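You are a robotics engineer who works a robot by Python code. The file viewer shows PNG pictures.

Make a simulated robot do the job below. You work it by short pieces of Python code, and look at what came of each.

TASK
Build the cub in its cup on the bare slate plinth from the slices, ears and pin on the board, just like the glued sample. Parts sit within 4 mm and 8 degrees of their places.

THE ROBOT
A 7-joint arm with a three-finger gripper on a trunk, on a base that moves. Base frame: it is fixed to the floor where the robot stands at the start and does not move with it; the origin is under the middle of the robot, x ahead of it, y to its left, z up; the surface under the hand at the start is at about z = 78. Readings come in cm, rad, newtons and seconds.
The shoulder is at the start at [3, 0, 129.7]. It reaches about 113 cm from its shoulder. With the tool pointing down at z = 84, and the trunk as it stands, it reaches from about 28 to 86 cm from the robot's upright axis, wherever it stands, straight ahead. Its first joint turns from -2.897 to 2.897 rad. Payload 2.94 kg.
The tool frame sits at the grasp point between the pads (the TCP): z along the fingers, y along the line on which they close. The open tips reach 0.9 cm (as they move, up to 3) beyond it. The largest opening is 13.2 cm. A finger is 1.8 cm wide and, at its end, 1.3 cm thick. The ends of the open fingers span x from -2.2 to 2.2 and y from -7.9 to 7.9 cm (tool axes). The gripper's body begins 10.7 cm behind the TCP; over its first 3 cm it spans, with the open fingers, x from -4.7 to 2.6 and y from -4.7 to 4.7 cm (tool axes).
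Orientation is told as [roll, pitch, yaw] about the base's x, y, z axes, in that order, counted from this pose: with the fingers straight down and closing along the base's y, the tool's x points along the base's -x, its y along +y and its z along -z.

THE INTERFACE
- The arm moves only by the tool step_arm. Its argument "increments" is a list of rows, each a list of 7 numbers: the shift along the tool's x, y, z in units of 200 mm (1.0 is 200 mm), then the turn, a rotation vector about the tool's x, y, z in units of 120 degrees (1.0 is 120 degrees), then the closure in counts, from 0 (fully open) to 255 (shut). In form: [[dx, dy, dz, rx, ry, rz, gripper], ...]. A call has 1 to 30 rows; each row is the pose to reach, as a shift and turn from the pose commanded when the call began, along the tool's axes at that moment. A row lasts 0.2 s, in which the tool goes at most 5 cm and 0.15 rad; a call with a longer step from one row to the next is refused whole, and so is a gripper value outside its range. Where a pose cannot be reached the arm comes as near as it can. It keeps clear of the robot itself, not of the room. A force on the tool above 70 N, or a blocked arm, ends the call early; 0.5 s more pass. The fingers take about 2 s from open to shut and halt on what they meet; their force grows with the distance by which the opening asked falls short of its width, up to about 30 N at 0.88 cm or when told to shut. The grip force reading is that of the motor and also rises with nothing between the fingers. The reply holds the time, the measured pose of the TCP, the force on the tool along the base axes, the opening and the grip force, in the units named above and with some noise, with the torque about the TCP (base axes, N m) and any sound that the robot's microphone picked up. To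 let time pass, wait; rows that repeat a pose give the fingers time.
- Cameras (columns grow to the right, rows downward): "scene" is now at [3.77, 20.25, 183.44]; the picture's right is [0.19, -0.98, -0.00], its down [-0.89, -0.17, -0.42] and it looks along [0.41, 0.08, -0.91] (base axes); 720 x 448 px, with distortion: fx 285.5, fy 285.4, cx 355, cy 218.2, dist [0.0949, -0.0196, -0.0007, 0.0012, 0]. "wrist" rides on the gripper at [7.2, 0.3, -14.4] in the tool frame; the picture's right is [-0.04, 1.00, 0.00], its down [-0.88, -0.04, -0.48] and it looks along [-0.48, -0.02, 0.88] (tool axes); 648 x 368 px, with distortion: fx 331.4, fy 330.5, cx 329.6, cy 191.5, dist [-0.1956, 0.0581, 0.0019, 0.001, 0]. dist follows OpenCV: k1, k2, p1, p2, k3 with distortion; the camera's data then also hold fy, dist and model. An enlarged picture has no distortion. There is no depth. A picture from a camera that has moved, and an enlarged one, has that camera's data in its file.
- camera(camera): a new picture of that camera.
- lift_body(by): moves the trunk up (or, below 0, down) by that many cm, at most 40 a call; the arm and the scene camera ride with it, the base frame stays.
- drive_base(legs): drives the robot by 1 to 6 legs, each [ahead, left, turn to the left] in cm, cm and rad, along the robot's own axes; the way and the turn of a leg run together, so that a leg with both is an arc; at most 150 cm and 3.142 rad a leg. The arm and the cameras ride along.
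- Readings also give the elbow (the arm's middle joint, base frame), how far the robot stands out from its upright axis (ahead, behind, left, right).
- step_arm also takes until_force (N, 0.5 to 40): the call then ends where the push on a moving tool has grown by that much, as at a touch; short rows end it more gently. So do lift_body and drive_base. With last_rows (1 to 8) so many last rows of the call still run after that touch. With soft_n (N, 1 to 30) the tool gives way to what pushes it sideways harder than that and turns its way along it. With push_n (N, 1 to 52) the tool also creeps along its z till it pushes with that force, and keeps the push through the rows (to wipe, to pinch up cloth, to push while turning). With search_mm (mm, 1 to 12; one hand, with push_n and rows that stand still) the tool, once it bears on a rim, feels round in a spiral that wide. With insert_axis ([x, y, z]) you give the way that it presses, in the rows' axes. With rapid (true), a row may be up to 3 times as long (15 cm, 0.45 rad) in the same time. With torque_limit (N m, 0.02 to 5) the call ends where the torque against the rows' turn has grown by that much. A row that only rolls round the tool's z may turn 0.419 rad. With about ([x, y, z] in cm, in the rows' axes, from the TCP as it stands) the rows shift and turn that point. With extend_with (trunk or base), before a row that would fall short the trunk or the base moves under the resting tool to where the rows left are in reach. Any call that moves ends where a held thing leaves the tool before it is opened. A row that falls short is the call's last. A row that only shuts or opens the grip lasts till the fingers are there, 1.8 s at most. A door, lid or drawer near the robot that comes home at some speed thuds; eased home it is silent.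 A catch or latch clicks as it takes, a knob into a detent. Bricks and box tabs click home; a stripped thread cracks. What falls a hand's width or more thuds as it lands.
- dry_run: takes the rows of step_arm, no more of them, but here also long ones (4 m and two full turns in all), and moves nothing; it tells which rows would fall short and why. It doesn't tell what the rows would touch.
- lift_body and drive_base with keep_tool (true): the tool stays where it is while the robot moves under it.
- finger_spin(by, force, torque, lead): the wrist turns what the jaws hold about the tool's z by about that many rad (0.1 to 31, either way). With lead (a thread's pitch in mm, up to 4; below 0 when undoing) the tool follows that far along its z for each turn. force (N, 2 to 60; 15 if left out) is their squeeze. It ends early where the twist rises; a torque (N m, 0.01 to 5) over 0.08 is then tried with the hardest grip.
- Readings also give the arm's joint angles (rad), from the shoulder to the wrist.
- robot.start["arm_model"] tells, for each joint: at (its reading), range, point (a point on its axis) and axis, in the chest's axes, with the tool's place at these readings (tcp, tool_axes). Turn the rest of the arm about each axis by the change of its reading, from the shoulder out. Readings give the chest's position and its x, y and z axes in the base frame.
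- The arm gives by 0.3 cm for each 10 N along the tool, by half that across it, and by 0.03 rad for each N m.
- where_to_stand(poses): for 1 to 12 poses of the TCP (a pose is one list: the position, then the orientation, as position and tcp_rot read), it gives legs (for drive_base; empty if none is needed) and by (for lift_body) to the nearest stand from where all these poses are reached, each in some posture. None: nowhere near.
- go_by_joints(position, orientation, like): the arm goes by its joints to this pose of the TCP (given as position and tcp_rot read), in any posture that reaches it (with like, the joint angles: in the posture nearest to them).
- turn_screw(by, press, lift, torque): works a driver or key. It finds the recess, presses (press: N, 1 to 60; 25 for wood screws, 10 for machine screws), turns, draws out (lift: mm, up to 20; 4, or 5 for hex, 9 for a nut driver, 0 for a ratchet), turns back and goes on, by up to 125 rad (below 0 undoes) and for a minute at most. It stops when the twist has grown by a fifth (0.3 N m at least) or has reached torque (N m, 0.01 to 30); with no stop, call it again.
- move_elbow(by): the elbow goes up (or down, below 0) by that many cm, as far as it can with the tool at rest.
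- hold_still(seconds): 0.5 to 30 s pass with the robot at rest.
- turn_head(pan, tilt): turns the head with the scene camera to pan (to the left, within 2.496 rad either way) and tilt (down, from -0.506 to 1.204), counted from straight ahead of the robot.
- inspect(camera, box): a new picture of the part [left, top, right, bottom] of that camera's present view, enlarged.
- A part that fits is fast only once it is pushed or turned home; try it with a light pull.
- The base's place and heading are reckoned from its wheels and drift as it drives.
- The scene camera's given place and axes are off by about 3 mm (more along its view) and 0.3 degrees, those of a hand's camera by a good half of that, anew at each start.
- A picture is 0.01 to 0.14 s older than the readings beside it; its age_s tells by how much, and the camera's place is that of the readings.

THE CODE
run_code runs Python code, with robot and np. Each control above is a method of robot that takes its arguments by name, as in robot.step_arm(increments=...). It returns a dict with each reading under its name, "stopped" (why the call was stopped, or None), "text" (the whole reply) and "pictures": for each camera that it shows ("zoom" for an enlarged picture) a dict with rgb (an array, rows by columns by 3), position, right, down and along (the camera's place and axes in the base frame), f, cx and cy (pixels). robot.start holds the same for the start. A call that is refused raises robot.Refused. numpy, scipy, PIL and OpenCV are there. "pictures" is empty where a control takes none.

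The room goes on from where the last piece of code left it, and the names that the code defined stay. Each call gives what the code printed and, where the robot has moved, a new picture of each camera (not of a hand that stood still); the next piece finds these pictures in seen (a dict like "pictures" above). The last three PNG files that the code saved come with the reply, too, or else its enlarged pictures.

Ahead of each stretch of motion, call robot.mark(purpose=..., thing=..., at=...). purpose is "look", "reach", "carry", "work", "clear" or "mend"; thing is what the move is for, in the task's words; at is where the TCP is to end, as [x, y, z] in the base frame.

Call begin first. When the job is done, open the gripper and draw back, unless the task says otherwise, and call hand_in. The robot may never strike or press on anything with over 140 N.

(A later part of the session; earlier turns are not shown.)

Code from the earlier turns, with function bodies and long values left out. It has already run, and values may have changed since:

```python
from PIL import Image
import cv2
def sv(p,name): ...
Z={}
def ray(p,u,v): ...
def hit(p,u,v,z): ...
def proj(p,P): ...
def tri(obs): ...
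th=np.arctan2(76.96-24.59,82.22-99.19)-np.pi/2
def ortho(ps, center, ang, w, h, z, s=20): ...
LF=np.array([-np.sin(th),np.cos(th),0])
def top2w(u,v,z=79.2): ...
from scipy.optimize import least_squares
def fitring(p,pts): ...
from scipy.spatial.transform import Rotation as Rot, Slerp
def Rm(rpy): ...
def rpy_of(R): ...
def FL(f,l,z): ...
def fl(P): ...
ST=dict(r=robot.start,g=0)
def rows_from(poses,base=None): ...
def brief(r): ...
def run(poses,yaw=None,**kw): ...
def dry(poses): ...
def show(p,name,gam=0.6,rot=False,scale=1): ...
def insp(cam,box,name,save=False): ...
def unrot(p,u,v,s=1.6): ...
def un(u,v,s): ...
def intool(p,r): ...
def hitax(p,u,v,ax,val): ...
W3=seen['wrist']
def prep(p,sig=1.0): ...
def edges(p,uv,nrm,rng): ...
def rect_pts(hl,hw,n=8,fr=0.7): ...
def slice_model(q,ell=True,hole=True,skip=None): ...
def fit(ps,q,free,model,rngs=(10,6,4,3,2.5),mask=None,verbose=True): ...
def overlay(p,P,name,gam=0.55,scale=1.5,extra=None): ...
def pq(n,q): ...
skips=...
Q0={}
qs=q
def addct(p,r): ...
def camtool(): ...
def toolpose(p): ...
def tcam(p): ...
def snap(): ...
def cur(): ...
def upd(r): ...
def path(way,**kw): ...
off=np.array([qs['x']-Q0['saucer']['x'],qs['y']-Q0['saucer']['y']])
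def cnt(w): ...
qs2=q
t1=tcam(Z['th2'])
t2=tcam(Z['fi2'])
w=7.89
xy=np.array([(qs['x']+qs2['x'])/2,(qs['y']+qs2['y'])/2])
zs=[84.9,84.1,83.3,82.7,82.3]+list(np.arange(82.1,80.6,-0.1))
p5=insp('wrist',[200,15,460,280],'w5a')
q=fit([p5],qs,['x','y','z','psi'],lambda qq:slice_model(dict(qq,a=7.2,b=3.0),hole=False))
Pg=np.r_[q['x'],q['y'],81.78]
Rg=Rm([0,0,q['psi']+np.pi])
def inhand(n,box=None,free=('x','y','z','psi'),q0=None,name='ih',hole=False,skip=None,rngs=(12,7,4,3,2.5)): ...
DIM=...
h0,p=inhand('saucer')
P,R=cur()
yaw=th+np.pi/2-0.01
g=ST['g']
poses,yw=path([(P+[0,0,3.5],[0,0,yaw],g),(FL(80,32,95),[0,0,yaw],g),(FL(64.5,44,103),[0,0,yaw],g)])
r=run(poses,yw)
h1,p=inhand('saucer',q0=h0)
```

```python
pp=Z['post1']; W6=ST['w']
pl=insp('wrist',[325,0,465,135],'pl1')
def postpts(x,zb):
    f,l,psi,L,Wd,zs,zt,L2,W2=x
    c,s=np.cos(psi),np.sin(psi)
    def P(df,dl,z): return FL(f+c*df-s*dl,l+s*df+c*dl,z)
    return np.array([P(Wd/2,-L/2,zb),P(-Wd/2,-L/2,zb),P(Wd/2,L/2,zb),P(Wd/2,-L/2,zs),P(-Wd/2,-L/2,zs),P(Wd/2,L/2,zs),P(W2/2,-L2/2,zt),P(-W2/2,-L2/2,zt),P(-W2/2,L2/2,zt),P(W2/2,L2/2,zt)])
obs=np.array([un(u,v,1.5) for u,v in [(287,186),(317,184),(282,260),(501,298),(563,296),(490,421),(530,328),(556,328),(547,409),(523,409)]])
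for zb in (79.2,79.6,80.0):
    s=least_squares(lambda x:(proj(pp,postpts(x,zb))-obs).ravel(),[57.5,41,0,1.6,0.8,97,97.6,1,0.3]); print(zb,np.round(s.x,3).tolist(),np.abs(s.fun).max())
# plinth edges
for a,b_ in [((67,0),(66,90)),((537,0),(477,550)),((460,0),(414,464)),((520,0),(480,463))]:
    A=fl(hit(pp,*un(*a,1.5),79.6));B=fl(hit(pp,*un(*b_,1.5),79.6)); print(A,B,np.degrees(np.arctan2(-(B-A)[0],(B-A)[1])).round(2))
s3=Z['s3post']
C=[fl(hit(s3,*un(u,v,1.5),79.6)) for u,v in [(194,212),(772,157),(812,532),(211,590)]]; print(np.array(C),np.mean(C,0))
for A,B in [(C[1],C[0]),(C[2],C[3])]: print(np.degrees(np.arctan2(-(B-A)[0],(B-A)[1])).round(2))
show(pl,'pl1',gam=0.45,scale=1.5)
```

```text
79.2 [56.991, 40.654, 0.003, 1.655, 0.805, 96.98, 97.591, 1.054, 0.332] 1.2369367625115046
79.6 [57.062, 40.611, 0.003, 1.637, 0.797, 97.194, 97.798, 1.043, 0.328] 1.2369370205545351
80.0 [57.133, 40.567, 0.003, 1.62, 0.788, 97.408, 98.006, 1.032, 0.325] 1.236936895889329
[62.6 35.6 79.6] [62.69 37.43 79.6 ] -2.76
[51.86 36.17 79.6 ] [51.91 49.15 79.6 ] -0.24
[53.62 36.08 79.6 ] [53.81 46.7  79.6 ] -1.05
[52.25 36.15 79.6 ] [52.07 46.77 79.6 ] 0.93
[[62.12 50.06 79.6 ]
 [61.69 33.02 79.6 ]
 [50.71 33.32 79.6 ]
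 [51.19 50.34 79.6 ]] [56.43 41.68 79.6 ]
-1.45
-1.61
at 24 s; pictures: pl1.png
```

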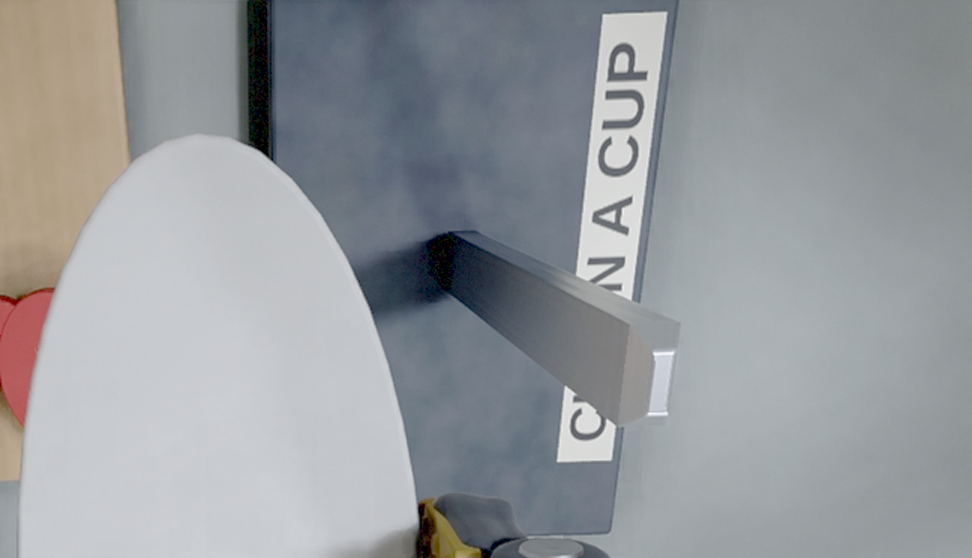

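```python
def rect_model(q):
    P,T=rect_pts(q['hl'],q['hw'],n=30,fr=0.9)
    R=Rot.from_euler('z',q['psi']).as_matrix()
    return np.c_[P,np.zeros(len(P))]@R.T+[q['x'],q['y'],q['z']],np.c_[T,np.zeros(len(T))]@R.T
C=np.array([hit(pl,*un(u,v,1.5),79.6) for u,v in [(603,13),(667,11),(611,461),(557,462)]]); print([fl(c) for c in C])
c=C.mean(0); ql=dict(x=c[0],y=c[1],z=79.6,psi=th+np.pi/2,hl=np.linalg.norm(C[0]-C[3]),hw=np.linalg.norm(C[0]-C[1]))
ql=fit([pl],ql,['x','y','psi','hl','hw'],rect_model,rngs=(4,3,2.5)); pq('label',ql)
C=np.array([hit(s3,*un(u,v,1.5),79.6) for u,v in [(294,511),(719,469),(725,529),(297,572)]])
c=C.mean(0); q=dict(x=c[0],y=c[1],z=79.6,psi=th+np.pi/2,hl=np.linalg.norm(C[0]-C[1]),hw=np.linalg.norm(C[0]-C[3]))
q=fit([s3],q,['x','y','psi','hl','hw'],rect_model,rngs=(4,3,2.5)); pq('label scene',q)
h1b,p=inhand('saucer',q0=h0,hole=True,free=('x','y','z','psi','hl','hw','hx','hy'),rngs=(4,3,2.5)); print({k:round(h1b[k],3) for k in ('hl','hw','hx','hy')})
overlay(p,slice_model(h1b)[0],'ov');
```

```text
[array([53.56, 34.52, 79.6 ]), array([51.83, 34.56, 79.6 ]), array([52.1 , 46.77, 79.6 ]), array([53.83, 46.71, 79.6 ])]
label f,l,z [52.83 40.64 79.6 ] psi-th 88.8 hl 12.172 hw 1.753 _med 0.095 _in 0.990
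label scene f,l,z [52.12 41.83 79.6 ] psi-th 88.6 hl 12.120 hw 1.728 _med 0.039 _in 1.000
in hand saucer x 0.054 y -0.000 z 1.942 a 7.200 b 3.000 _med 0.257 _in 0.908 psi -0.08 rx,ry 0.00 0.00
{'hl': np.float64(1.691), 'hw': np.float64(0.8), 'hx': np.float64(-0.014), 'hy': np.float64(-0.0)}
at 24 s; pictures: ov.png
```

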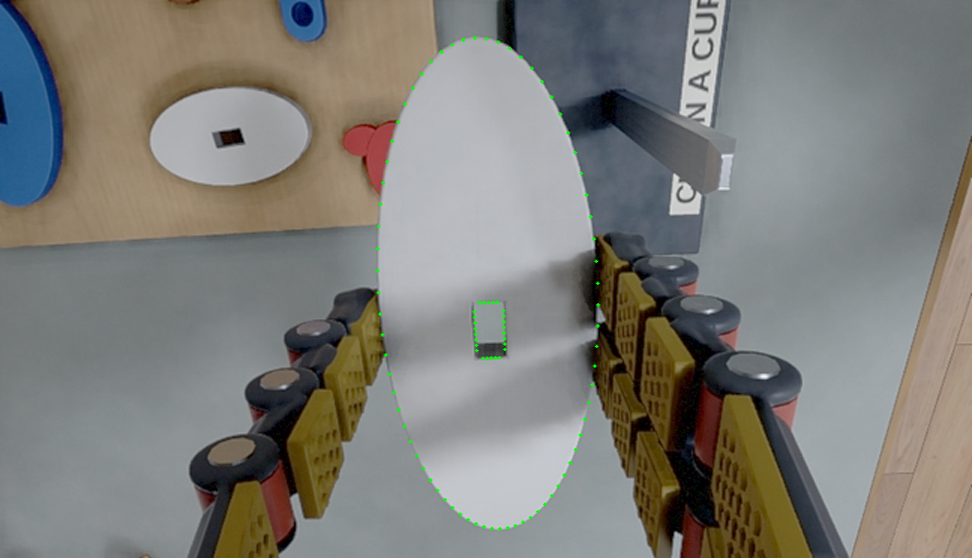

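```python
POST=dict(f=57.06,l=40.61,zt=97.8,psi=th+np.radians(88.7),zb=79.6)
TH=1.2
def place_pose(h,zbot,yawsign=+1,t=None):
    """tool pose that puts the held slice's hole on the post's axis, with its underside at zbot"""
    t=TH if t is None else t
    yaw=POST['psi']+(0 if yawsign>0 else -np.pi)+h['psi']   # tool z is down, so a turn in hand counts the other way
    R=Rm([0,0,yaw]); return FL(POST['f'],POST['l'],zbot)-R@np.array([h['x'],h['y'],h['z']+t]),R,yaw
h=dict(h1); h['z']=1.92; h['y']=-0.01
Ph,Rh,yaw=place_pose(h,POST['zt']+0.5)
P,R=cur(); g=ST['g']
poses,yw=path([(Ph+(P-Ph)*[0.25,0.25,0]+[0,0,0.9],[0,0,yaw],g),(Ph,[0,0,yaw],g)],vmax=2.5)
r=run(poses,yw); print('err',fl(cur()[0]-Ph),(rpy_of(cur()[1])-[0,0,yaw]).round(4).tolist())
def post_model(q,parts=('tip',)):
    Ps=[];Ts=[]
    for nm,(L,Wd,dz) in dict(tip=(1.04,0.33,0),sh=(1.6,0.8,-0.6)).items():
        if nm in parts:
            P,T=rect_pts(L,Wd,n=8,fr=0.95); R=Rot.from_euler('z',q['psi']).as_matrix()
            Ps.append(np.c_[P,np.zeros(len(P))]@R.T+[q['x'],q['y'],q['z']+dz]); Ts.append(np.c_[T,np.zeros(len(T))]@R.T)
    return np.vstack(Ps),np.vstack(Ts)
def postq():
    P=FL(POST['f'],POST['l'],POST['zt']); return dict(x=P[0],y=P[1],z=P[2],psi=POST['psi'])
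def holeview(h,name='hv',half=(38,24)):
    P,R=cur(); c=proj(ST['w'],P+R@[h['x'],h['y'],h['z']+0.6])[0]
    p=insp('wrist',[c[0]-half[0],c[1]-half[1],c[0]+half[0],c[1]+half[1]],name)
    Hh=slice_model(dict(h,hl=1.69,hw=0.89),ell=False)[0]@R.T+P
    a=overlay(p,np.zeros((0,3)),None,scale=1.3,gam=0.5); b_=overlay(p,Hh,None,scale=1.3,gam=0.5,extra=post_model(postq(),('tip','sh'))[0])
    W=a.shape[1]; sl=slice(W//5,W-W//5)
    Image.fromarray(np.hstack([a[:,sl],b_[:,sl]])).save(name+'.png'); return p
p=holeview(h)
```

```text
t 26.0 pos [ 41.79  56.3  101.24] fl [ 57.11  40.68 101.24] rot [-0.001, -0.002, 1.855] F [0.1, 0.1, -0.5] w 5.97 gf 17.8 stop None
  j [-0.864, 0.192, 0.838, 1.868, 0.005, 0.237, -1.002] elbow [ 44.52  33.04 167.74] trunk [-43.9, 10.1] ["joints allow a turn about the tool's z of: [4.014, -1.92]"]
err [ 0.16  0.06 -0.04] [-0.002, -0.0022, -0.0045]
at 26 s; pictures: scene, wrist, hv.png
```

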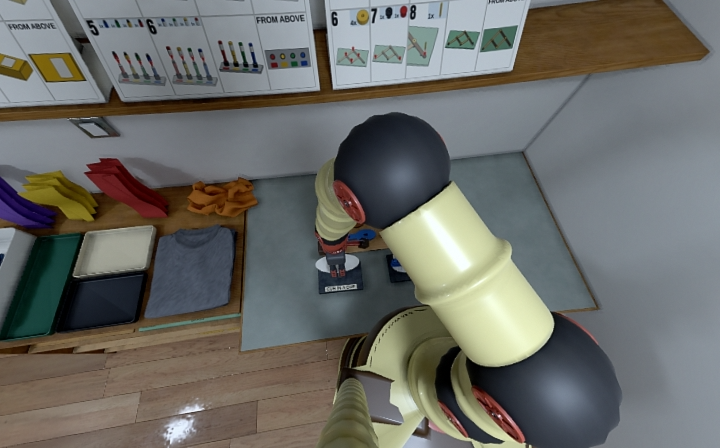

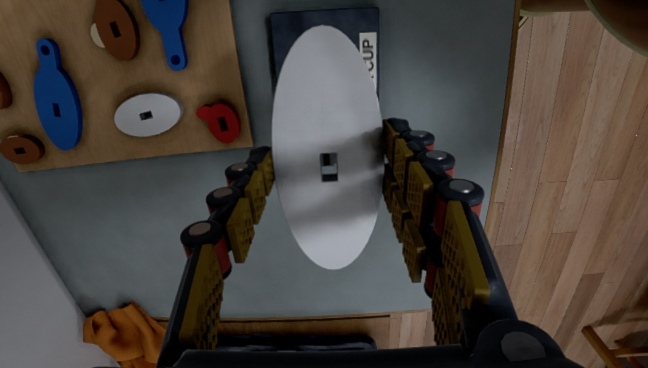

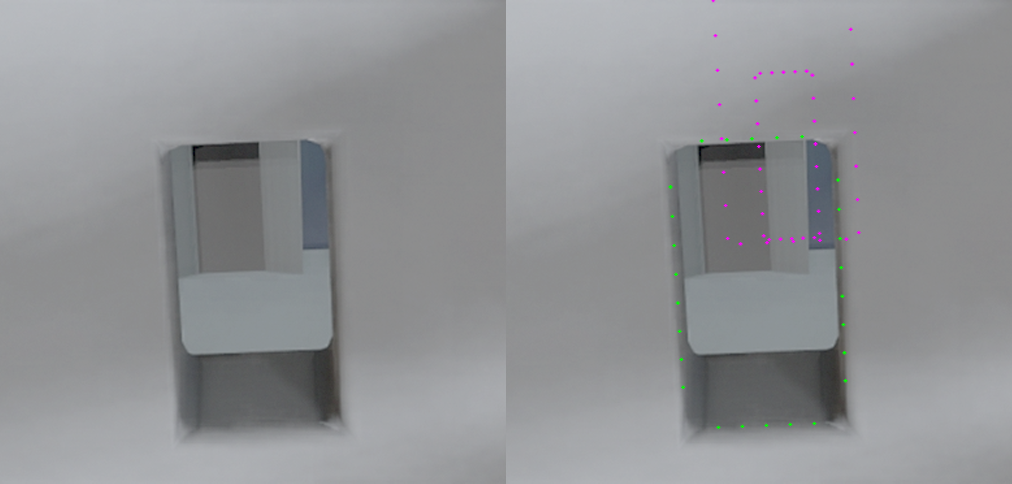

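```python
W7=ST['w']; hv=Z['hv']
p7=insp('wrist',[255,0,395,110],'pl2')
overlay(p7,rect_model(ql)[0],'ov')
p7b=insp('wrist',[100,80,260,160],'w7b')
for n,ps in dict(spare=[W6,p7b,W7],red=[p7b],hshort=[W6,W7]).items():
    for p in ps:
        q=dict(Q0[n]); q['x']+=off[0]; q['y']+=off[1]; q['hx']=q['hy']=0
        q=fit([p],q,['x','y','psi','a','b'],lambda qq:slice_model(qq,hole=False,skip=skips.get(n)),rngs=(14,8,5,3,2.5) if p is p7b else (4,3,2.5)); pq(n,q)
print(rpy_of(toolpose(W6)[1]).round(4).tolist(),rpy_of(toolpose(W7)[1]).round(4).tolist())
W=int(hv['rgb'].shape[1]*1.3)//5
X,res=tri([(pp,*un(535,409,1.5)),(hv,*un(233+W,271,1.3))]); print(fl(X),res)
```

```text
spare f,l,z [78.75 41.03 79.8 ] psi-th 5.2 a 4.506 b 2.501 hl 1.669 hw 0.892 hx 0.000 hy 0.000 _med 0.077 _in 1.000
spare f,l,z [78.93 41.07 79.8 ] psi-th 5.3 a 4.505 b 2.502 hl 1.669 hw 0.892 hx 0.000 hy 0.000 _med 0.114 _in 1.000
spare f,l,z [78.93 41.03 79.8 ] psi-th 5.2 a 4.511 b 2.517 hl 1.669 hw 0.892 hx 0.000 hy 0.000 _med 0.074 _in 1.000
red f,l,z [69.65 43.13 79.8 ] psi-th -82.3 a 2.396 b 1.795 hl 1.704 hw 0.897 hx 0.000 hy 0.000 _med 0.157 _in 0.967
hshort f,l,z [90.97 38.73 79.8 ] psi-th -103.2 a 5.467 b 2.905 hl 1.704 hw 0.885 hx 0.000 hy 0.000 _med 0.065 _in 0.918
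hshort f,l,z [91.18 38.69 79.8 ] psi-th -103.5 a 5.486 b 2.914 hl 1.704 hw 0.885 hx 0.000 hy 0.000 _med 0.059 _in 0.951
[-0.0015, -0.0038, 1.8749] [-0.002, -0.0022, 1.8556]
[57.36 40.93 98.68] [array([-0. , -0.1]), array([-0. , -0.1])]
at 26 s; pictures: ov.png
```

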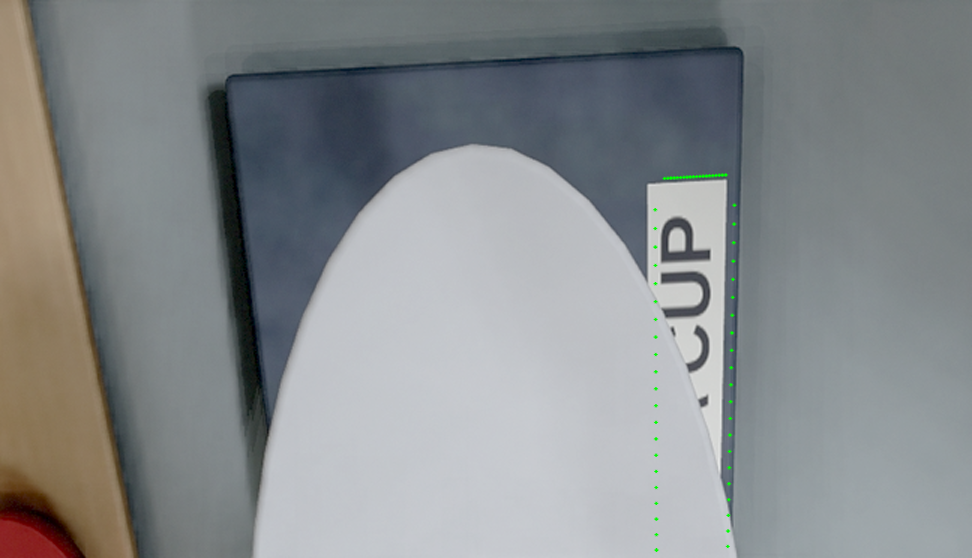

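```python
P,R=cur(); g=ST['g']
d=FL(0.15,-0.05,0); Rt=Rm([0,0,yaw])
poses=[(P+d,Rt,g)]+[(P+d-[0,0,dz],Rt,g) for dz in (0.25,0.55,0.9,1.3,1.8,2.3,2.8,3.3,3.8)]
r=run(poses,until_force=5); print(fl(cur()[0]),rpy_of(cur()[1]).round(4).tolist(),r['wrist_torque'])
h2,p=inhand('saucer',q0=h)
p=holeview(h,half=(60,45))
```

```text
t 27.9 pos [41.98 56.27 99.72] fl [57.28 40.59 99.72] rot [0.004, 0.005, 1.858] F [1.1, -2.3, -1.1] w 5.97 gf 17.3 stop stopped in row 7: the force on the tool changed by as much as was asked; the commanded pose now lies on the row's line, as far along as the tool got
  j [-0.864, 0.234, 0.85, 1.838, -0.014, 0.222, -0.984] elbow [ 45.8   33.54 166.18] trunk [-43.9, 10.1] ["joints allow a turn about the tool's z of: [4.014, -1.92]", "stopped in row 7: the force on the tool changed by as much as was asked; the commanded pose now lies on the row's line, as far along as the tool got"]
[57.22 40.56 99.7 ] [0.0042, 0.0044, 1.86] [-0.05, -0.01, 0.0]
in hand saucer x 0.067 y -0.017 z 1.902 a 7.200 b 3.000 _med 0.234 _in 0.889 psi -0.14 rx,ry 0.00 0.00
at 28 s; pictures: scene, wrist, hv.png
```

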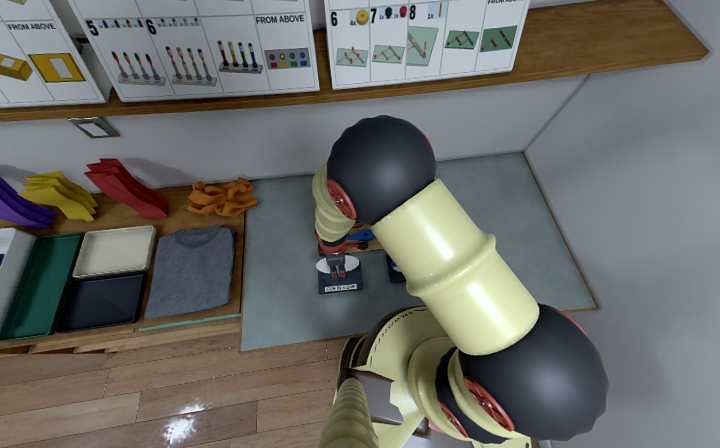

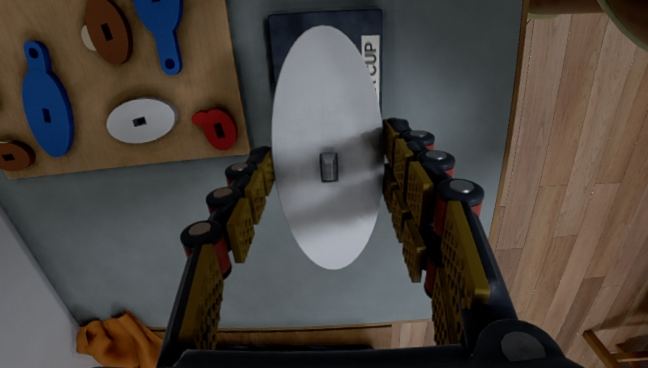

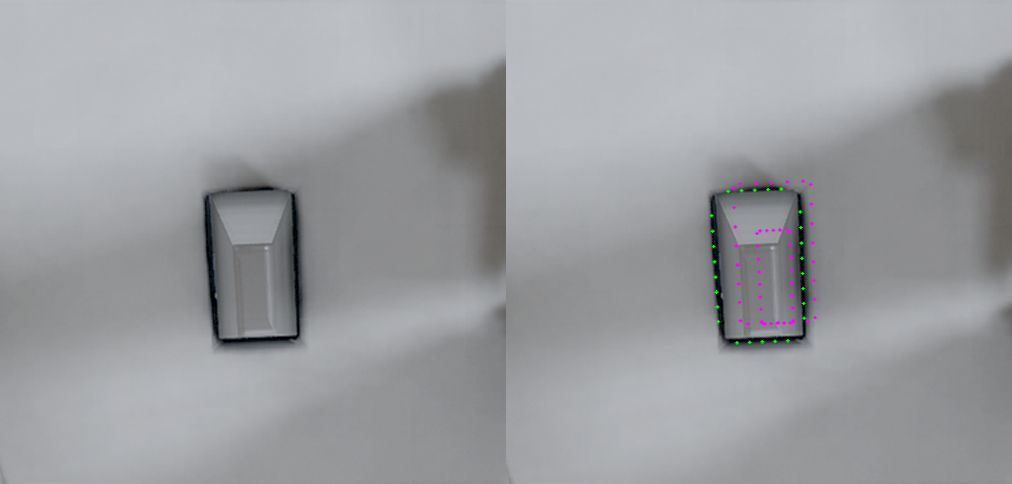

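```python
POST.update(f=57.25,l=40.62,zt=98.3,zb=80.0)
P,R=cur(); g=ST['g']; Rt=Rm([0,0,yaw])
d=FL(0.0,-0.04,0)
zs=np.linspace(P[2],88.5,24)[1:]
poses=[(np.r_[(P+d)[:2],z],Rot.from_rotvec(Rot.from_matrix(Rt@R.T).as_rotvec()*0.5*min(1,(i+1)/5)).as_matrix()@R,g) for i,z in enumerate(zs)]
r=run(poses,until_force=9,soft_n=2); print(fl(cur()[0]),rpy_of(cur()[1]).round(4).tolist(),r['wrist_torque'])
h2,p=inhand('saucer',q0=h)
```

```text
t 33.0 pos [41.86 56.29 88.51] fl [57.17 40.65 88.51] rot [-0.001, 0.002, 1.865] F [0.6, -3.0, 0.9] w 5.97 gf 17.9 stop None
  j [-0.864, 0.48, 0.946, 1.653, -0.059, 0.058, -0.948] elbow [ 50.97  36.81 156.29] trunk [-43.9, 10.1] ["joints allow a turn about the tool's z of: [6.283, -4.712]"]
[57.3  40.6  88.44] [-0.002, 0.0, 1.867] [-0.1, -0.01, 0.02]
in hand saucer x 0.081 y -0.038 z 1.899 a 7.200 b 3.000 _med 0.185 _in 0.909 psi -0.21 rx,ry 0.00 0.00
at 33 s; pictures: scene, wrist, 085_zoom.png
```

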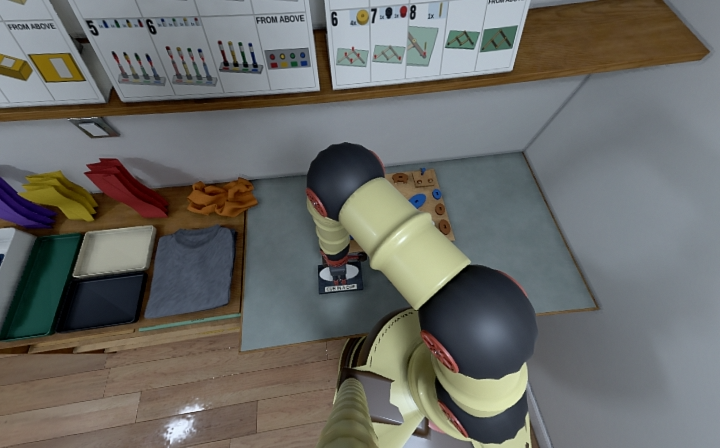

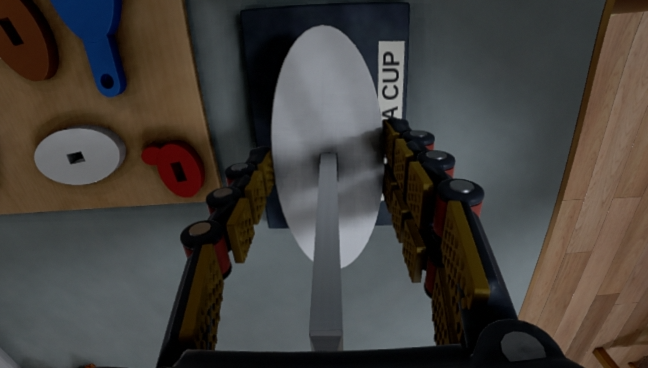

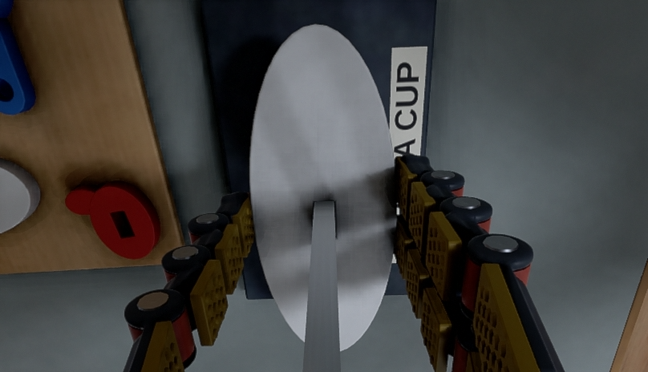

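```python
P,R=cur()
robot.mark(purpose='clear',thing='white saucer slice',at=[float(x) for x in P+FL(0,-5,2)])
r=upd(robot.step_arm(increments=[[0,0,0,0,0,0,int(cnt(7.2))]])); ST['g']=int(cnt(7.2)); brief(r)
def onpost(n,z,box=None,skip=None,name='op',free=('x','y','z','psi'),psi=None,ov=True):
    P=FL(POST['f'],POST['l'],z); q=dict(a=DIM[n][0],b=DIM[n][1],hl=1.69,hw=.89,x=P[0],y=P[1],z=z,psi=POST['psi'] if psi is None else psi)
    m=lambda qq:slice_model(qq,hole=False,skip=skip)
    uv=proj(ST['w'],m(q)[0]); lo=uv.min(0)-25; hi=uv.max(0)+25
    p=insp('wrist',[max(lo[0],0),max(lo[1],0),min(hi[0],648),min(hi[1],368)],name)
    q=fit([p],q,list(free),m,rngs=(12,8,5,3,2.5)); pq(n+' on post',q)
    if ov: overlay(p,m(q)[0],name)
    return q,p
q,p=onpost('saucer',81.2)
show(insp('wrist',[270,280,390,368],'tip'),'tip',gam=0.5)
```

```text
t 34.0 pos [41.84 56.4  88.53] fl [57.19 40.76 88.53] rot [-0.001, 0.002, 1.865] F [-0.3, 0.4, 0.4] w 7.28 gf 0.1 stop None
  j [-0.864, 0.48, 0.942, 1.655, -0.042, 0.059, -0.963] elbow [ 51.08  37.18 156.87] trunk [-43.9, 10.1] ['mean force: [0.08, -1.45, -0.03]', "joints allow a turn about the tool's z of: [6.283, -4.712]"]
saucer on post f,l,z [57.37 40.42 80.95] psi-th 89.5 a 7.200 b 3.000 hl 1.690 hw 0.890 _med 0.071 _in 1.000
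at 34 s; pictures: scene, wrist, op.png, tip.png
```

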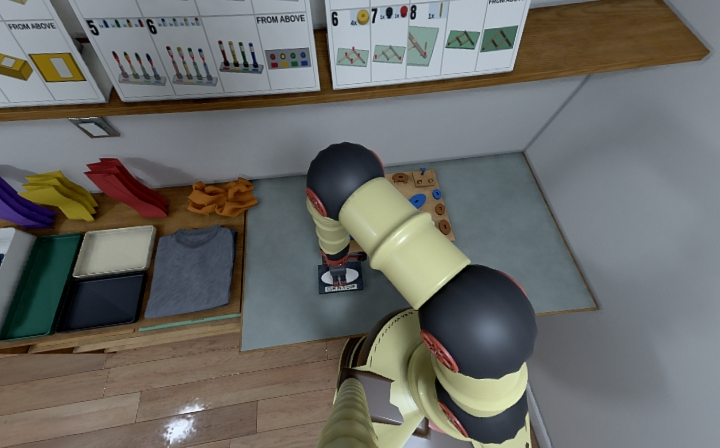

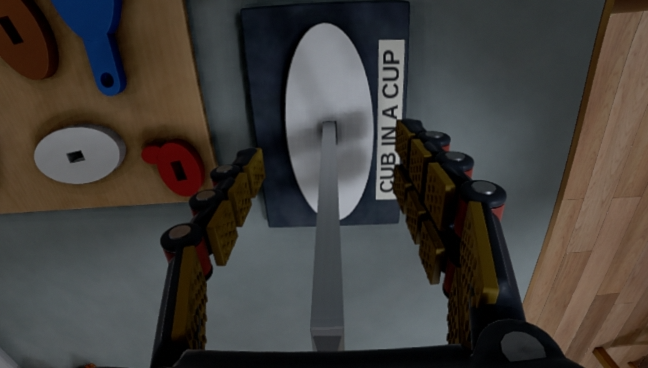

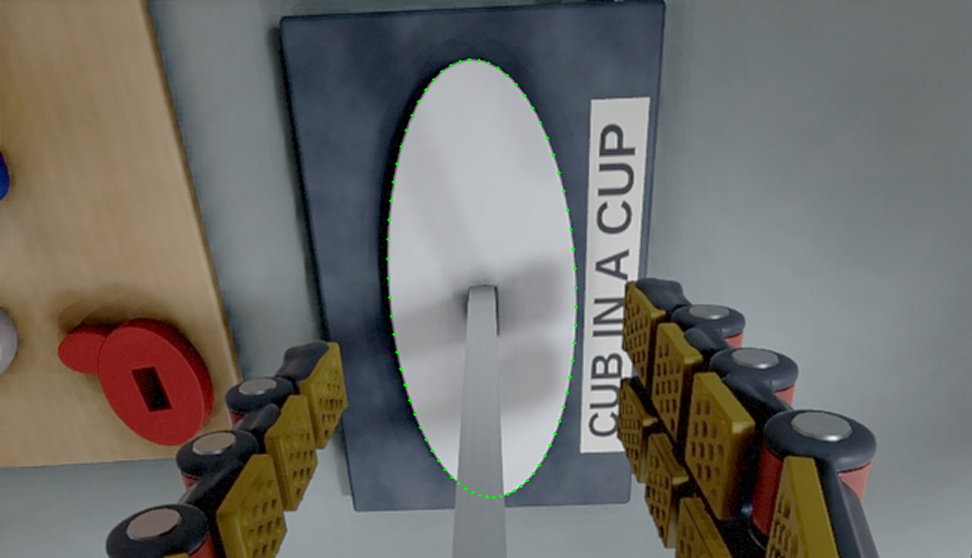

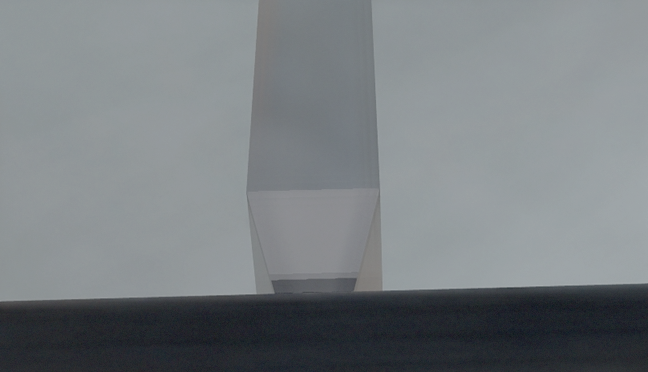

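```python
def hitl(p,u,v,l):
    o,d=ray(p,u,v); return fl(o+d*(l-o@LF)/(d@LF))
print('shoulder',hitl(Z['tip'],313,190,40.55-0.8),'tip',hitl(Z['tip'],314,275,40.55-0.52))
POST.update(zb=79.8)
off=FL(0.68,-0.84,0)[:2]
MAP={}
for n,q in Q0.items():
    q=dict(q); q['x']+=off[0]; q['y']+=off[1]; q['hx']=q['hy']=0; q['z']=79.82 if n!='crown' else 80.4
    if n in DIM: q['a'],q['b']=DIM[n]
    MAP[n]=q
def near(yaw,ref,per=np.pi): return yaw+per*np.round((ref-yaw)/per)
def curyaw():
    y=rpy_of(cur()[1])[2]; return near(y,ST['yaw'],2*np.pi)
def go_pre(n,yawref,wopen,thing,zpre=85.0,via=None,exit=True,across='minor',shift=(0,0),doit=True):
    q=MAP[n]; yaw=near(q['psi']+(0 if across=='minor' else np.pi/2),th+np.radians(yawref))
    G=np.array([q['x'],q['y'],zpre])+Rm([0,0,yaw])@[shift[0],shift[1],0]
    P,R=cur(); y0=curyaw(); g0=ST['g']; way=[]
    if exit: way+=[(P+FL(0,-1.0,1.6),[0,0,y0],g0),(P+FL(0.6,-5.5,2.6),[0,0,y0],g0)]
    for (V,fr) in (via or []): way.append((V,[0,0,y0+fr*(yaw-y0)],cnt(wopen) if fr>0.3 else g0))
    way.append((G,[0,0,yaw],cnt(wopen)))
    poses,yw=path(way)
    r=robot.dry_run(increments=rows_from(poses))
    if 'every row is in reach' not in r['text'] or not doit: print(len(poses),r['text']); return None
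    robot.mark(purpose='reach',thing=thing,at=[float(G[0]),float(G[1]),81.8])
    r=run(poses,yw); ST['gy']=yaw; print('err',fl(cur()[0]-G)); return r
def fingermask(p,w):
    t=tcam(p) if False else p
    P,R=cur(); m=np.zeros(p['rgb'].shape[:2],np.uint8)
    for sg,xr in ((-1,1.0),(1,2.3)):
        pts=[[x,sg*(w/2+dy),z] for x in (-xr,xr) for dy,z in ((-0.1,3.0),(1.4,3.0),(0.1,-4),(3.2,-4))]
        uv=proj(p,np.array(pts)@R.T+P); cv2.fillConvexPoly(m,cv2.convexHull(uv.astype(np.int32)),1)
    return m.astype(bool)
def measure(n,name='m',free=('x','y','psi'),hole=True):
    q=dict(MAP[n]); q.update(hl=1.69,hw=0.89); m=lambda qq:slice_model(qq,hole=hole,skip=skips.get(n))
    uv=proj(ST['w'],slice_model(q)[0]); lo=uv.min(0)-32; hi=uv.max(0)+32
    p=insp('wrist',[max(lo[0],0),max(lo[1],0),min(hi[0],648),min(hi[1],368)],name); p['_mask']=fingermask(p,ST['r']['gripper_width'])
    q=fit([p],q,list(free),m,rngs=(14,9,5,3,2.5)); pq(n,q); print('  moved from map',fl(np.array([q['x']-MAP[n]['x'],q['y']-MAP[n]['y'],0])),np.degrees(q['psi']-MAP[n]['psi']).round(1))
    overlay(p,m(q)[0],name); return q
r=go_pre('foot',0,5.4,'small blue foot slice',via=[(FL(67,27,92),0.25),(FL(83,2,88.5),0.85)])
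qm=measure('foot')
```

```text
shoulder [57.34 39.75 97.56] tip [57.35 40.03 97.93]
t 38.3 pos [86.29 21.75 85.  ] fl [88.79 -5.91 85.  ] rot [0.005, 0.003, 0.282] F [0.5, -0.9, -0.6] w 5.36 gf 0.1 stop None
  j [0.056, 1.108, 0.478, 0.915, 0.007, 0.639, -0.349] elbow [ 62.02   4.29 143.2 ] trunk [-43.9, 10.1] ["joints allow a turn about the tool's z of: [3.316, -2.618]"]
err [-0.05 -0.11  0.05]
foot f,l,z [89.07 -5.93 79.82] psi-th -1.5 a 2.500 b 1.800 hl 1.690 hw 0.890 hx 0.000 hy 0.000 _med 0.420 _in 0.959
  moved from map [ 0.07 -0.01  0.  ] 0.1
at 38 s; pictures: scene, wrist, m.png
```

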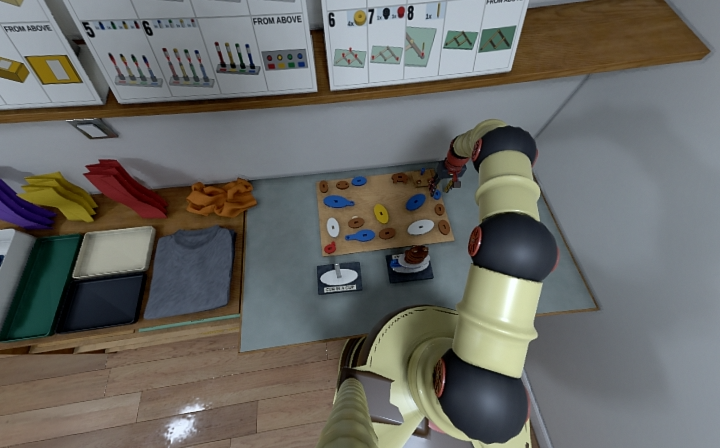

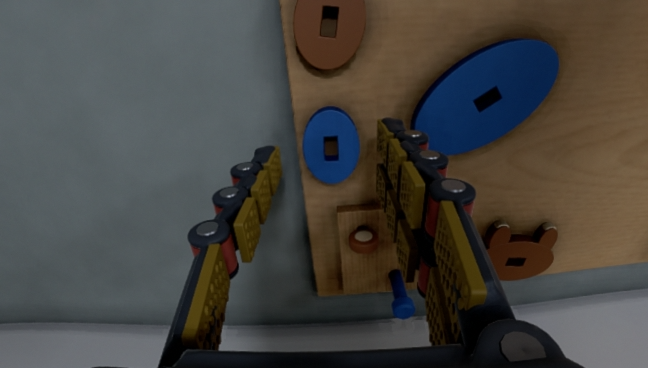

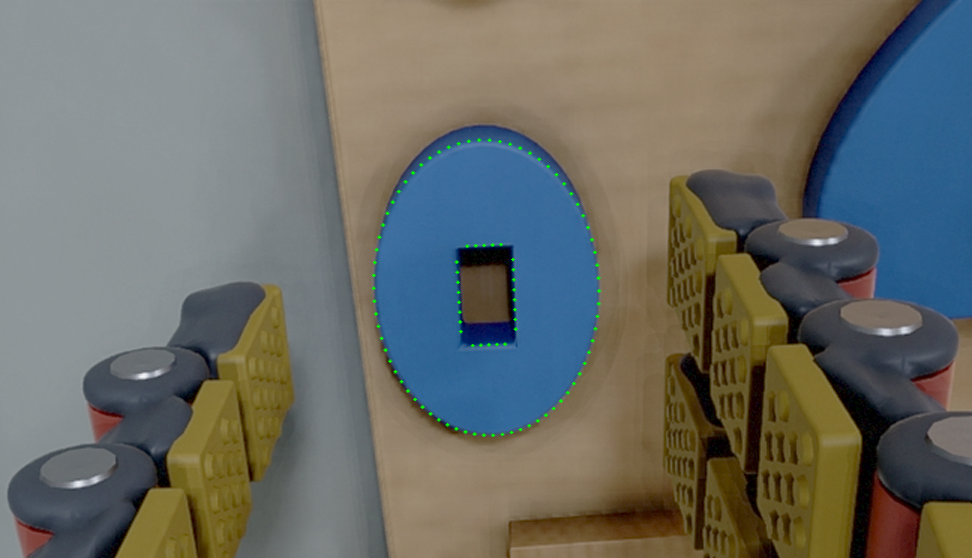

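```python
insp('wrist',[320,195,440,325],'hold1')
POST.update(f=57.28,l=40.58,zt=98.1)
def grasp(n,q,wpart,zg=81.8,squeeze=0.65,across='minor',shift=(0,0)):
    P,R=cur(); yaw=near(q['psi']+(0 if across=='minor' else np.pi/2),ST['gy']); Rg=Rm([0,0,yaw]); G=np.array([q['x'],q['y'],zg])+Rg@[shift[0],shift[1],0]; g=ST['g']
    poses=[]
    for a,b_ in ((0.6,0.12),(1,0.32),(1,0.55),(1,0.76),(1,0.92),(1,1)):
        poses.append((np.r_[P[:2]+a*(G-P)[:2],P[2]+b_*(zg-P[2])],Rg,g))
    poses.append((G,Rg,cnt(max(0,wpart-squeeze))))
    r=run(poses,yaw,until_force=8); print('err',fl(cur()[0]-G))
    return r['stopped'] is None and abs(r['gripper_width']-wpart)<0.35
def carry(n,h,yawref,thing,zend,via,t=None,hov=0.6,lift=3.5):
    """yawref: tool yaw at the post, in degrees from the table's heading (about +-90, 0 or 180)"""
    t=TH if t is None else t
    yaw=near(POST['psi']+h['psi'],th+np.radians(yawref)); Rh=Rm([0,0,yaw])
    Ph=FL(POST['f'],POST['l'],POST['zt']+hov)-Rh@np.array([h['x'],h['y'],h['z']+t])
    P,R=cur(); y0=curyaw(); g=ST['g']
    way=[(P+[0,0,lift],[0,0,y0],g)]+[(V,[0,0,y0+fr*(yaw-y0)],g) for V,fr in via]
    d=way[-1][0]-Ph; d[2]=0; d/=np.linalg.norm(d)
    way+=[(Ph+d*9+[0,0,1.4],[0,0,yaw-0.06*(yaw-y0)],g),(Ph+d*1.5+[0,0,0.8],[0,0,yaw],g),(Ph,[0,0,yaw],g)]
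    poses,yw=path(way)
    if len(poses)>30: poses,yw=path(way,vmax=4.6,wmax=0.145)
    r=robot.dry_run(increments=rows_from(poses))
    if 'every row is in reach' not in r['text']: print(len(poses),r['text']); return None
    robot.mark(purpose='carry',thing=thing,at=[float(Ph[0]),float(Ph[1]),float(zend)])
    r=run(poses,yw); ST['py']=yaw; print('err',fl(cur()[0]-Ph),(rpy_of(cur()[1])-[0,0,near(yaw,rpy_of(cur()[1])[2],2*np.pi)]).round(4).tolist()); return r
def hoverview(n,h,skip=None):
    h2,p=inhand(n,q0=h,hole=True,skip=skip,rngs=(6,4,3,2.5),free=('x','y','psi'))
    holeview(h2,half=(40,27)); return h2
if grasp('foot',qm,3.6):
    h,p=inhand('foot',hole=True); overlay(p,slice_model(h)[0],'ih')
    show(insp('wrist',[260,100,400,210],'fg'),'fg',gam=0.5,scale=1.5); Rfg=ST['r']
    r=carry('foot',h,90,'small blue foot slice',88.4,via=[(FL(78,12,95),0.45)])
    if r: h=hoverview('foot',h)
```

```text
t 40.9 pos [86.49 21.83 81.81] fl [89.01 -5.89 81.81] rot [-0.002, 0.0, 0.282] F [-0.3, 1.3, 1.2] w 3.58 gf 15.9 stop None
  j [0.052, 1.183, 0.466, 0.862, 0.0, 0.621, -0.339] elbow [ 62.28   3.93 140.07] trunk [-43.9, 10.1] ["joints allow a turn about the tool's z of: [3.316, -2.618]"]
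err [ 0.02 -0.03  0.05]
in hand foot x -0.022 y -0.067 z 2.050 a 2.500 b 1.800 _med 0.320 _in 0.949 psi -0.12 rx,ry 0.00 0.00
t 45.0 pos [ 41.6   56.25 101.81] fl [ 56.91  40.69 101.81] rot [0.002, -0.002, 1.869] F [0.1, 0.1, -0.2] w 3.58 gf 14.8 stop None
  j [-0.866, 0.187, 0.824, 1.88, 0.01, 0.246, -1.016] elbow [ 44.17  33.21 167.8 ] trunk [-43.9, 10.1] ["joints allow a turn about the tool's z of: [4.014, -1.92]"]
err [-0.29  0.14 -0.12] [0.002, -0.0023, 0.0085]
in hand foot x -0.013 y -0.065 z 2.050 a 2.500 b 1.800 _med 0.480 _in 0.763 psi -0.27 rx,ry 0.00 0.00
at 45 s; pictures: scene, wrist, ih.png, fg.png, hv.png
```

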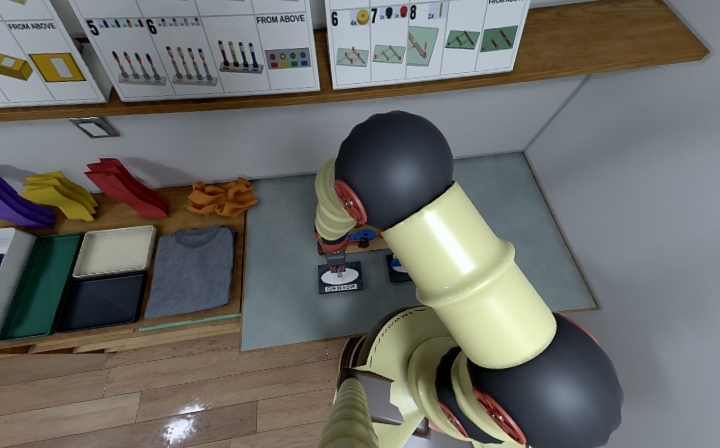

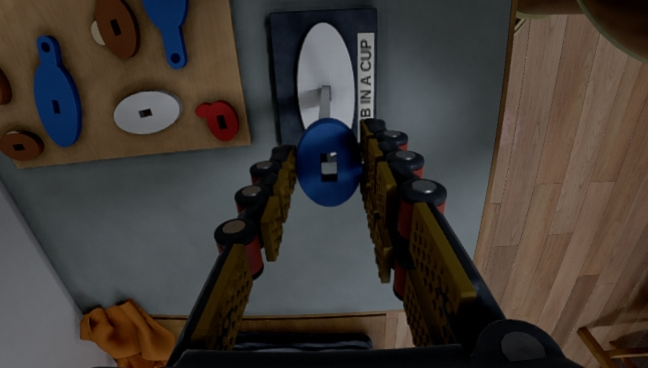

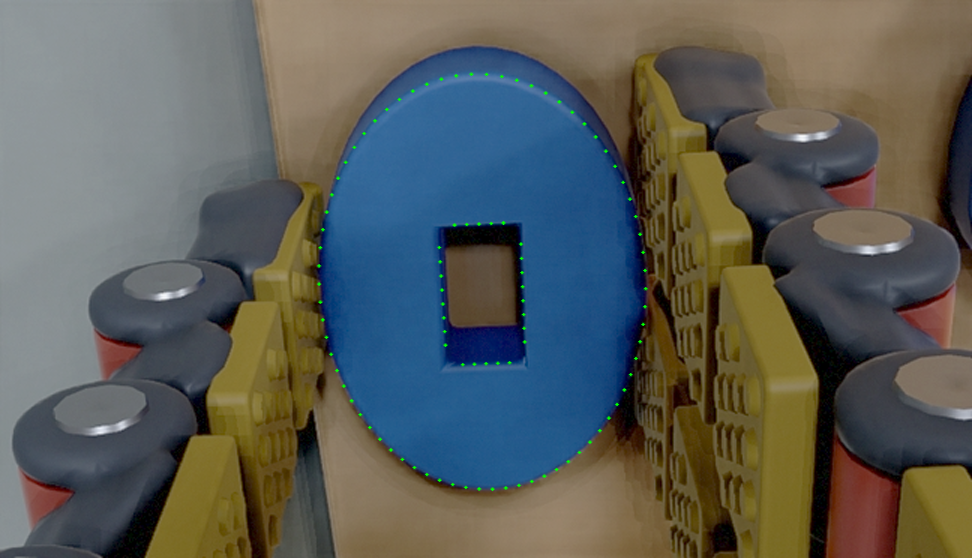

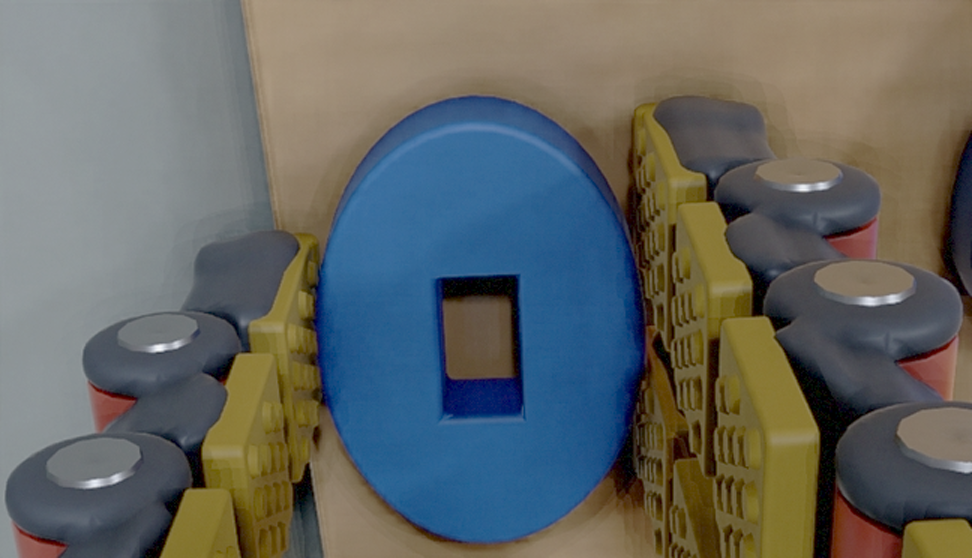

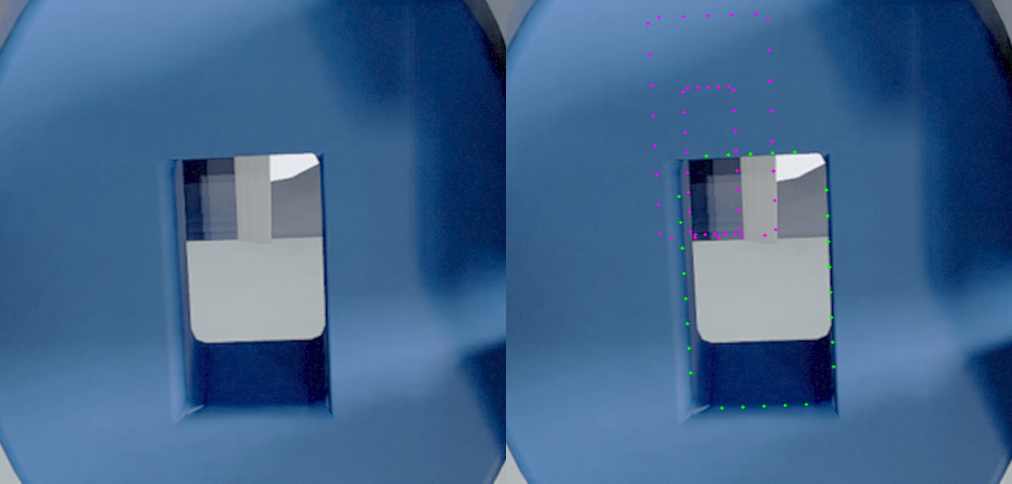

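```python
ZMIN=88.25
def insert(h,zend,d=(0,0),t=None,soft=2,guard=9):
    t=TH if t is None else t
    P,R=cur(); g=ST['g']; yaw=near(POST['psi']+h['psi'],ST['py'],np.pi/2); Rt=Rm([0,0,yaw])
    T=FL(POST['f']+d[0],POST['l']+d[1],0)-Rt@np.array([h['x'],h['y'],0]); print('correction',fl(np.r_[(T-P)[:2],0]))
    z0=P[2]; dz=[0.1,0.3,0.6,0.95,1.35,1.8]
    dz=[x for x in dz if x<z0-zend-0.2]
    n=max(1,int(np.ceil((z0-zend-dz[-1])/0.6))); dz+=list(np.linspace(dz[-1],z0-zend,n+1)[1:])
    poses=[(np.r_[T[:2],z0-x],Rt,g) for x in dz]
    r=run(poses,yaw,until_force=guard,soft_n=soft); Pn,Rn=cur()
    print('end',fl(Pn),'hole at',fl(Pn+Rn@[h['x'],h['y'],h['z']+t]),(rpy_of(Rn)-[0,0,near(yaw,rpy_of(Rn)[2],2*np.pi)]).round(4).tolist(),r['wrist_torque'])
    return r
def release(w,thing):
    P,R=cur(); robot.mark(purpose='clear',thing=thing,at=[float(x) for x in P+FL(0,-5,2)])
    r=upd(robot.step_arm(increments=[[0,0,0,0,0,0,int(cnt(w))]])); ST['g']=int(cnt(w)); brief(r); return r
r=insert(h,ZMIN,d=(-0.02,0.03))
if r['stopped'] is None:
    release(5.0,'small blue foot slice')
    q,p=onpost('foot',82.2)
```

```text
correction [ 0.27 -0.1   0.  ]
t 51.3 pos [41.94 56.22 88.18] fl [57.23 40.55 88.18] rot [-0.001, 0.002, 1.852] F [-0.1, -0.2, -0.6] w 3.58 gf 15.2 stop None
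  j [-0.862, 0.49, 0.937, 1.66, -0.035, 0.049, -0.958] elbow [ 50.94  36.86 156.44] trunk [-43.9, 10.1] ["joints allow a turn about the tool's z of: [3.84, -4.887]"]
end [57.21 40.55 88.34] hole at [57.28 40.55 85.09] [-0.0017, 0.0007, -0.0047] [0.01, 0.0, 0.0]
t 52.1 pos [41.95 56.2  88.13] fl [57.23 40.53 88.13] rot [-0.001, 0.002, 1.852] F [0.0, -0.1, 0.8] w 5.01 gf 0.1 stop None
  j [-0.86, 0.492, 0.937, 1.658, -0.035, 0.051, -0.96] elbow [ 51.28  37.03 156.2 ] trunk [-43.9, 10.1] ['mean force: [0.23, 0.04, -0.28]', "joints allow a turn about the tool's z of: [3.84, -4.887]"]
foot on post f,l,z [57.24 40.25 82.62] psi-th 88.4 a 2.500 b 1.800 hl 1.690 hw 0.890 _med 1.049 _in 0.561
at 52 s; pictures: scene, wrist, op.png
```

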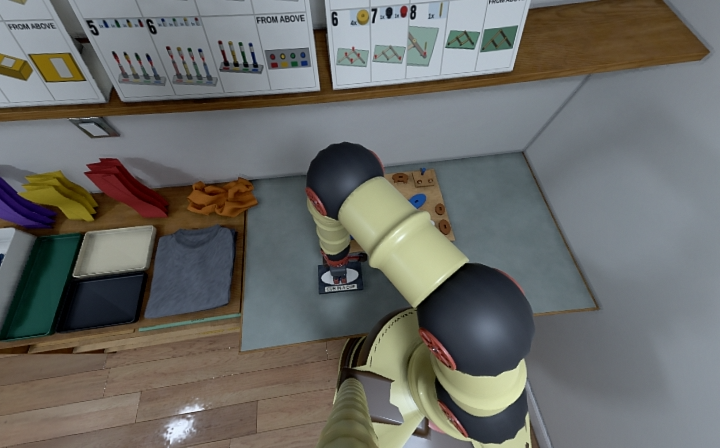

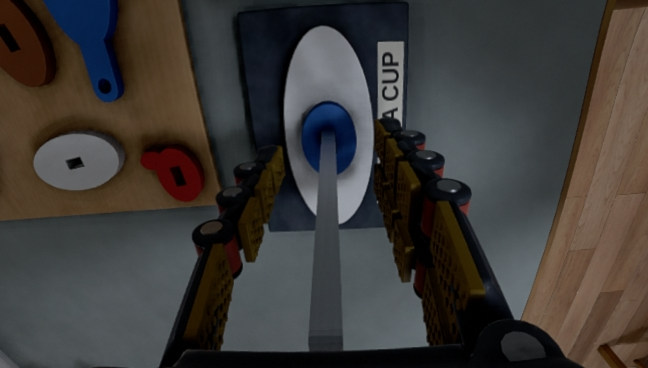

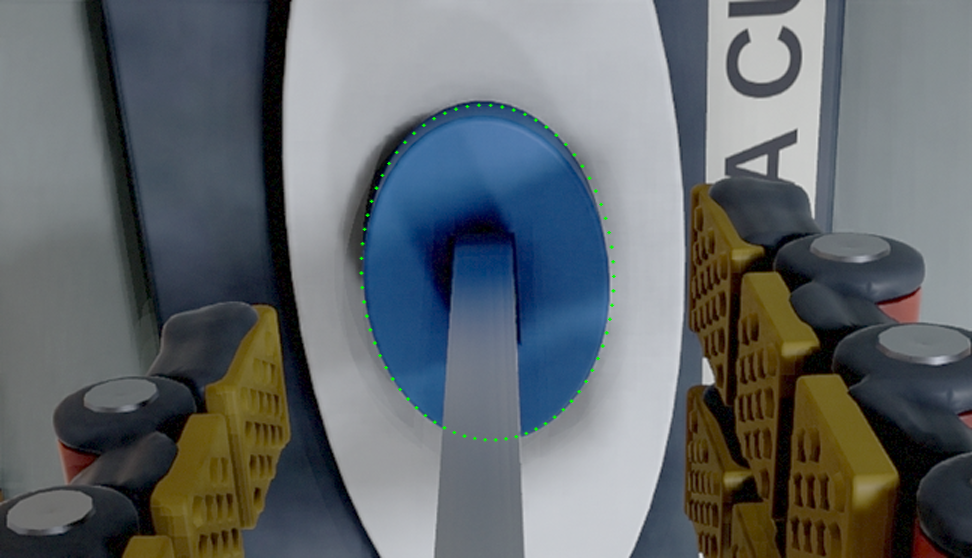

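```python
q,p=onpost('foot',82.2,skip=[(125,235),(335,25)])
for u,v in [(105,0),(128,110),(150,200),(222,345)]: print(fl(hit(W3,u,v,78)))
a=Z['w3a']
for u,v in [(3,150),(60,330),(150,550)]: print(fl(hit(a,*un(u,v,1.5),78)))
t=tcam(W3)
for u,v,x in [(141,243,.9),(529,200,2.2),(492,165,2.2),(173,207,.9)]: print(hitax(t,u,v,0,x))
show(insp('scene',[300,135,420,210],'wall'),'wall',gam=0.7)
show(W3,'W3',gam=0.5,scale=1.6)
```

```text
foot on post f,l,z [57.27 40.49 82.18] psi-th 89.4 a 2.500 b 1.800 hl 1.690 hw 0.890 _med 0.150 _in 0.949
[107.94  10.33  78.  ]
[108.34  19.61  78.  ]
[108.85  28.94  78.  ]
[106.38  51.94  78.  ]
[107.68  16.18  78.  ]
[107.86  21.55  78.  ]
[107.39  29.82  78.  ]
[ 0.9  -6.62 -5.7 ]
[ 2.2   6.42 -5.89]
[ 2.2   6.36 -3.16]
[ 0.9  -6.42 -3.24]
at 52 s; pictures: op.png, wall.png, W3.png
```

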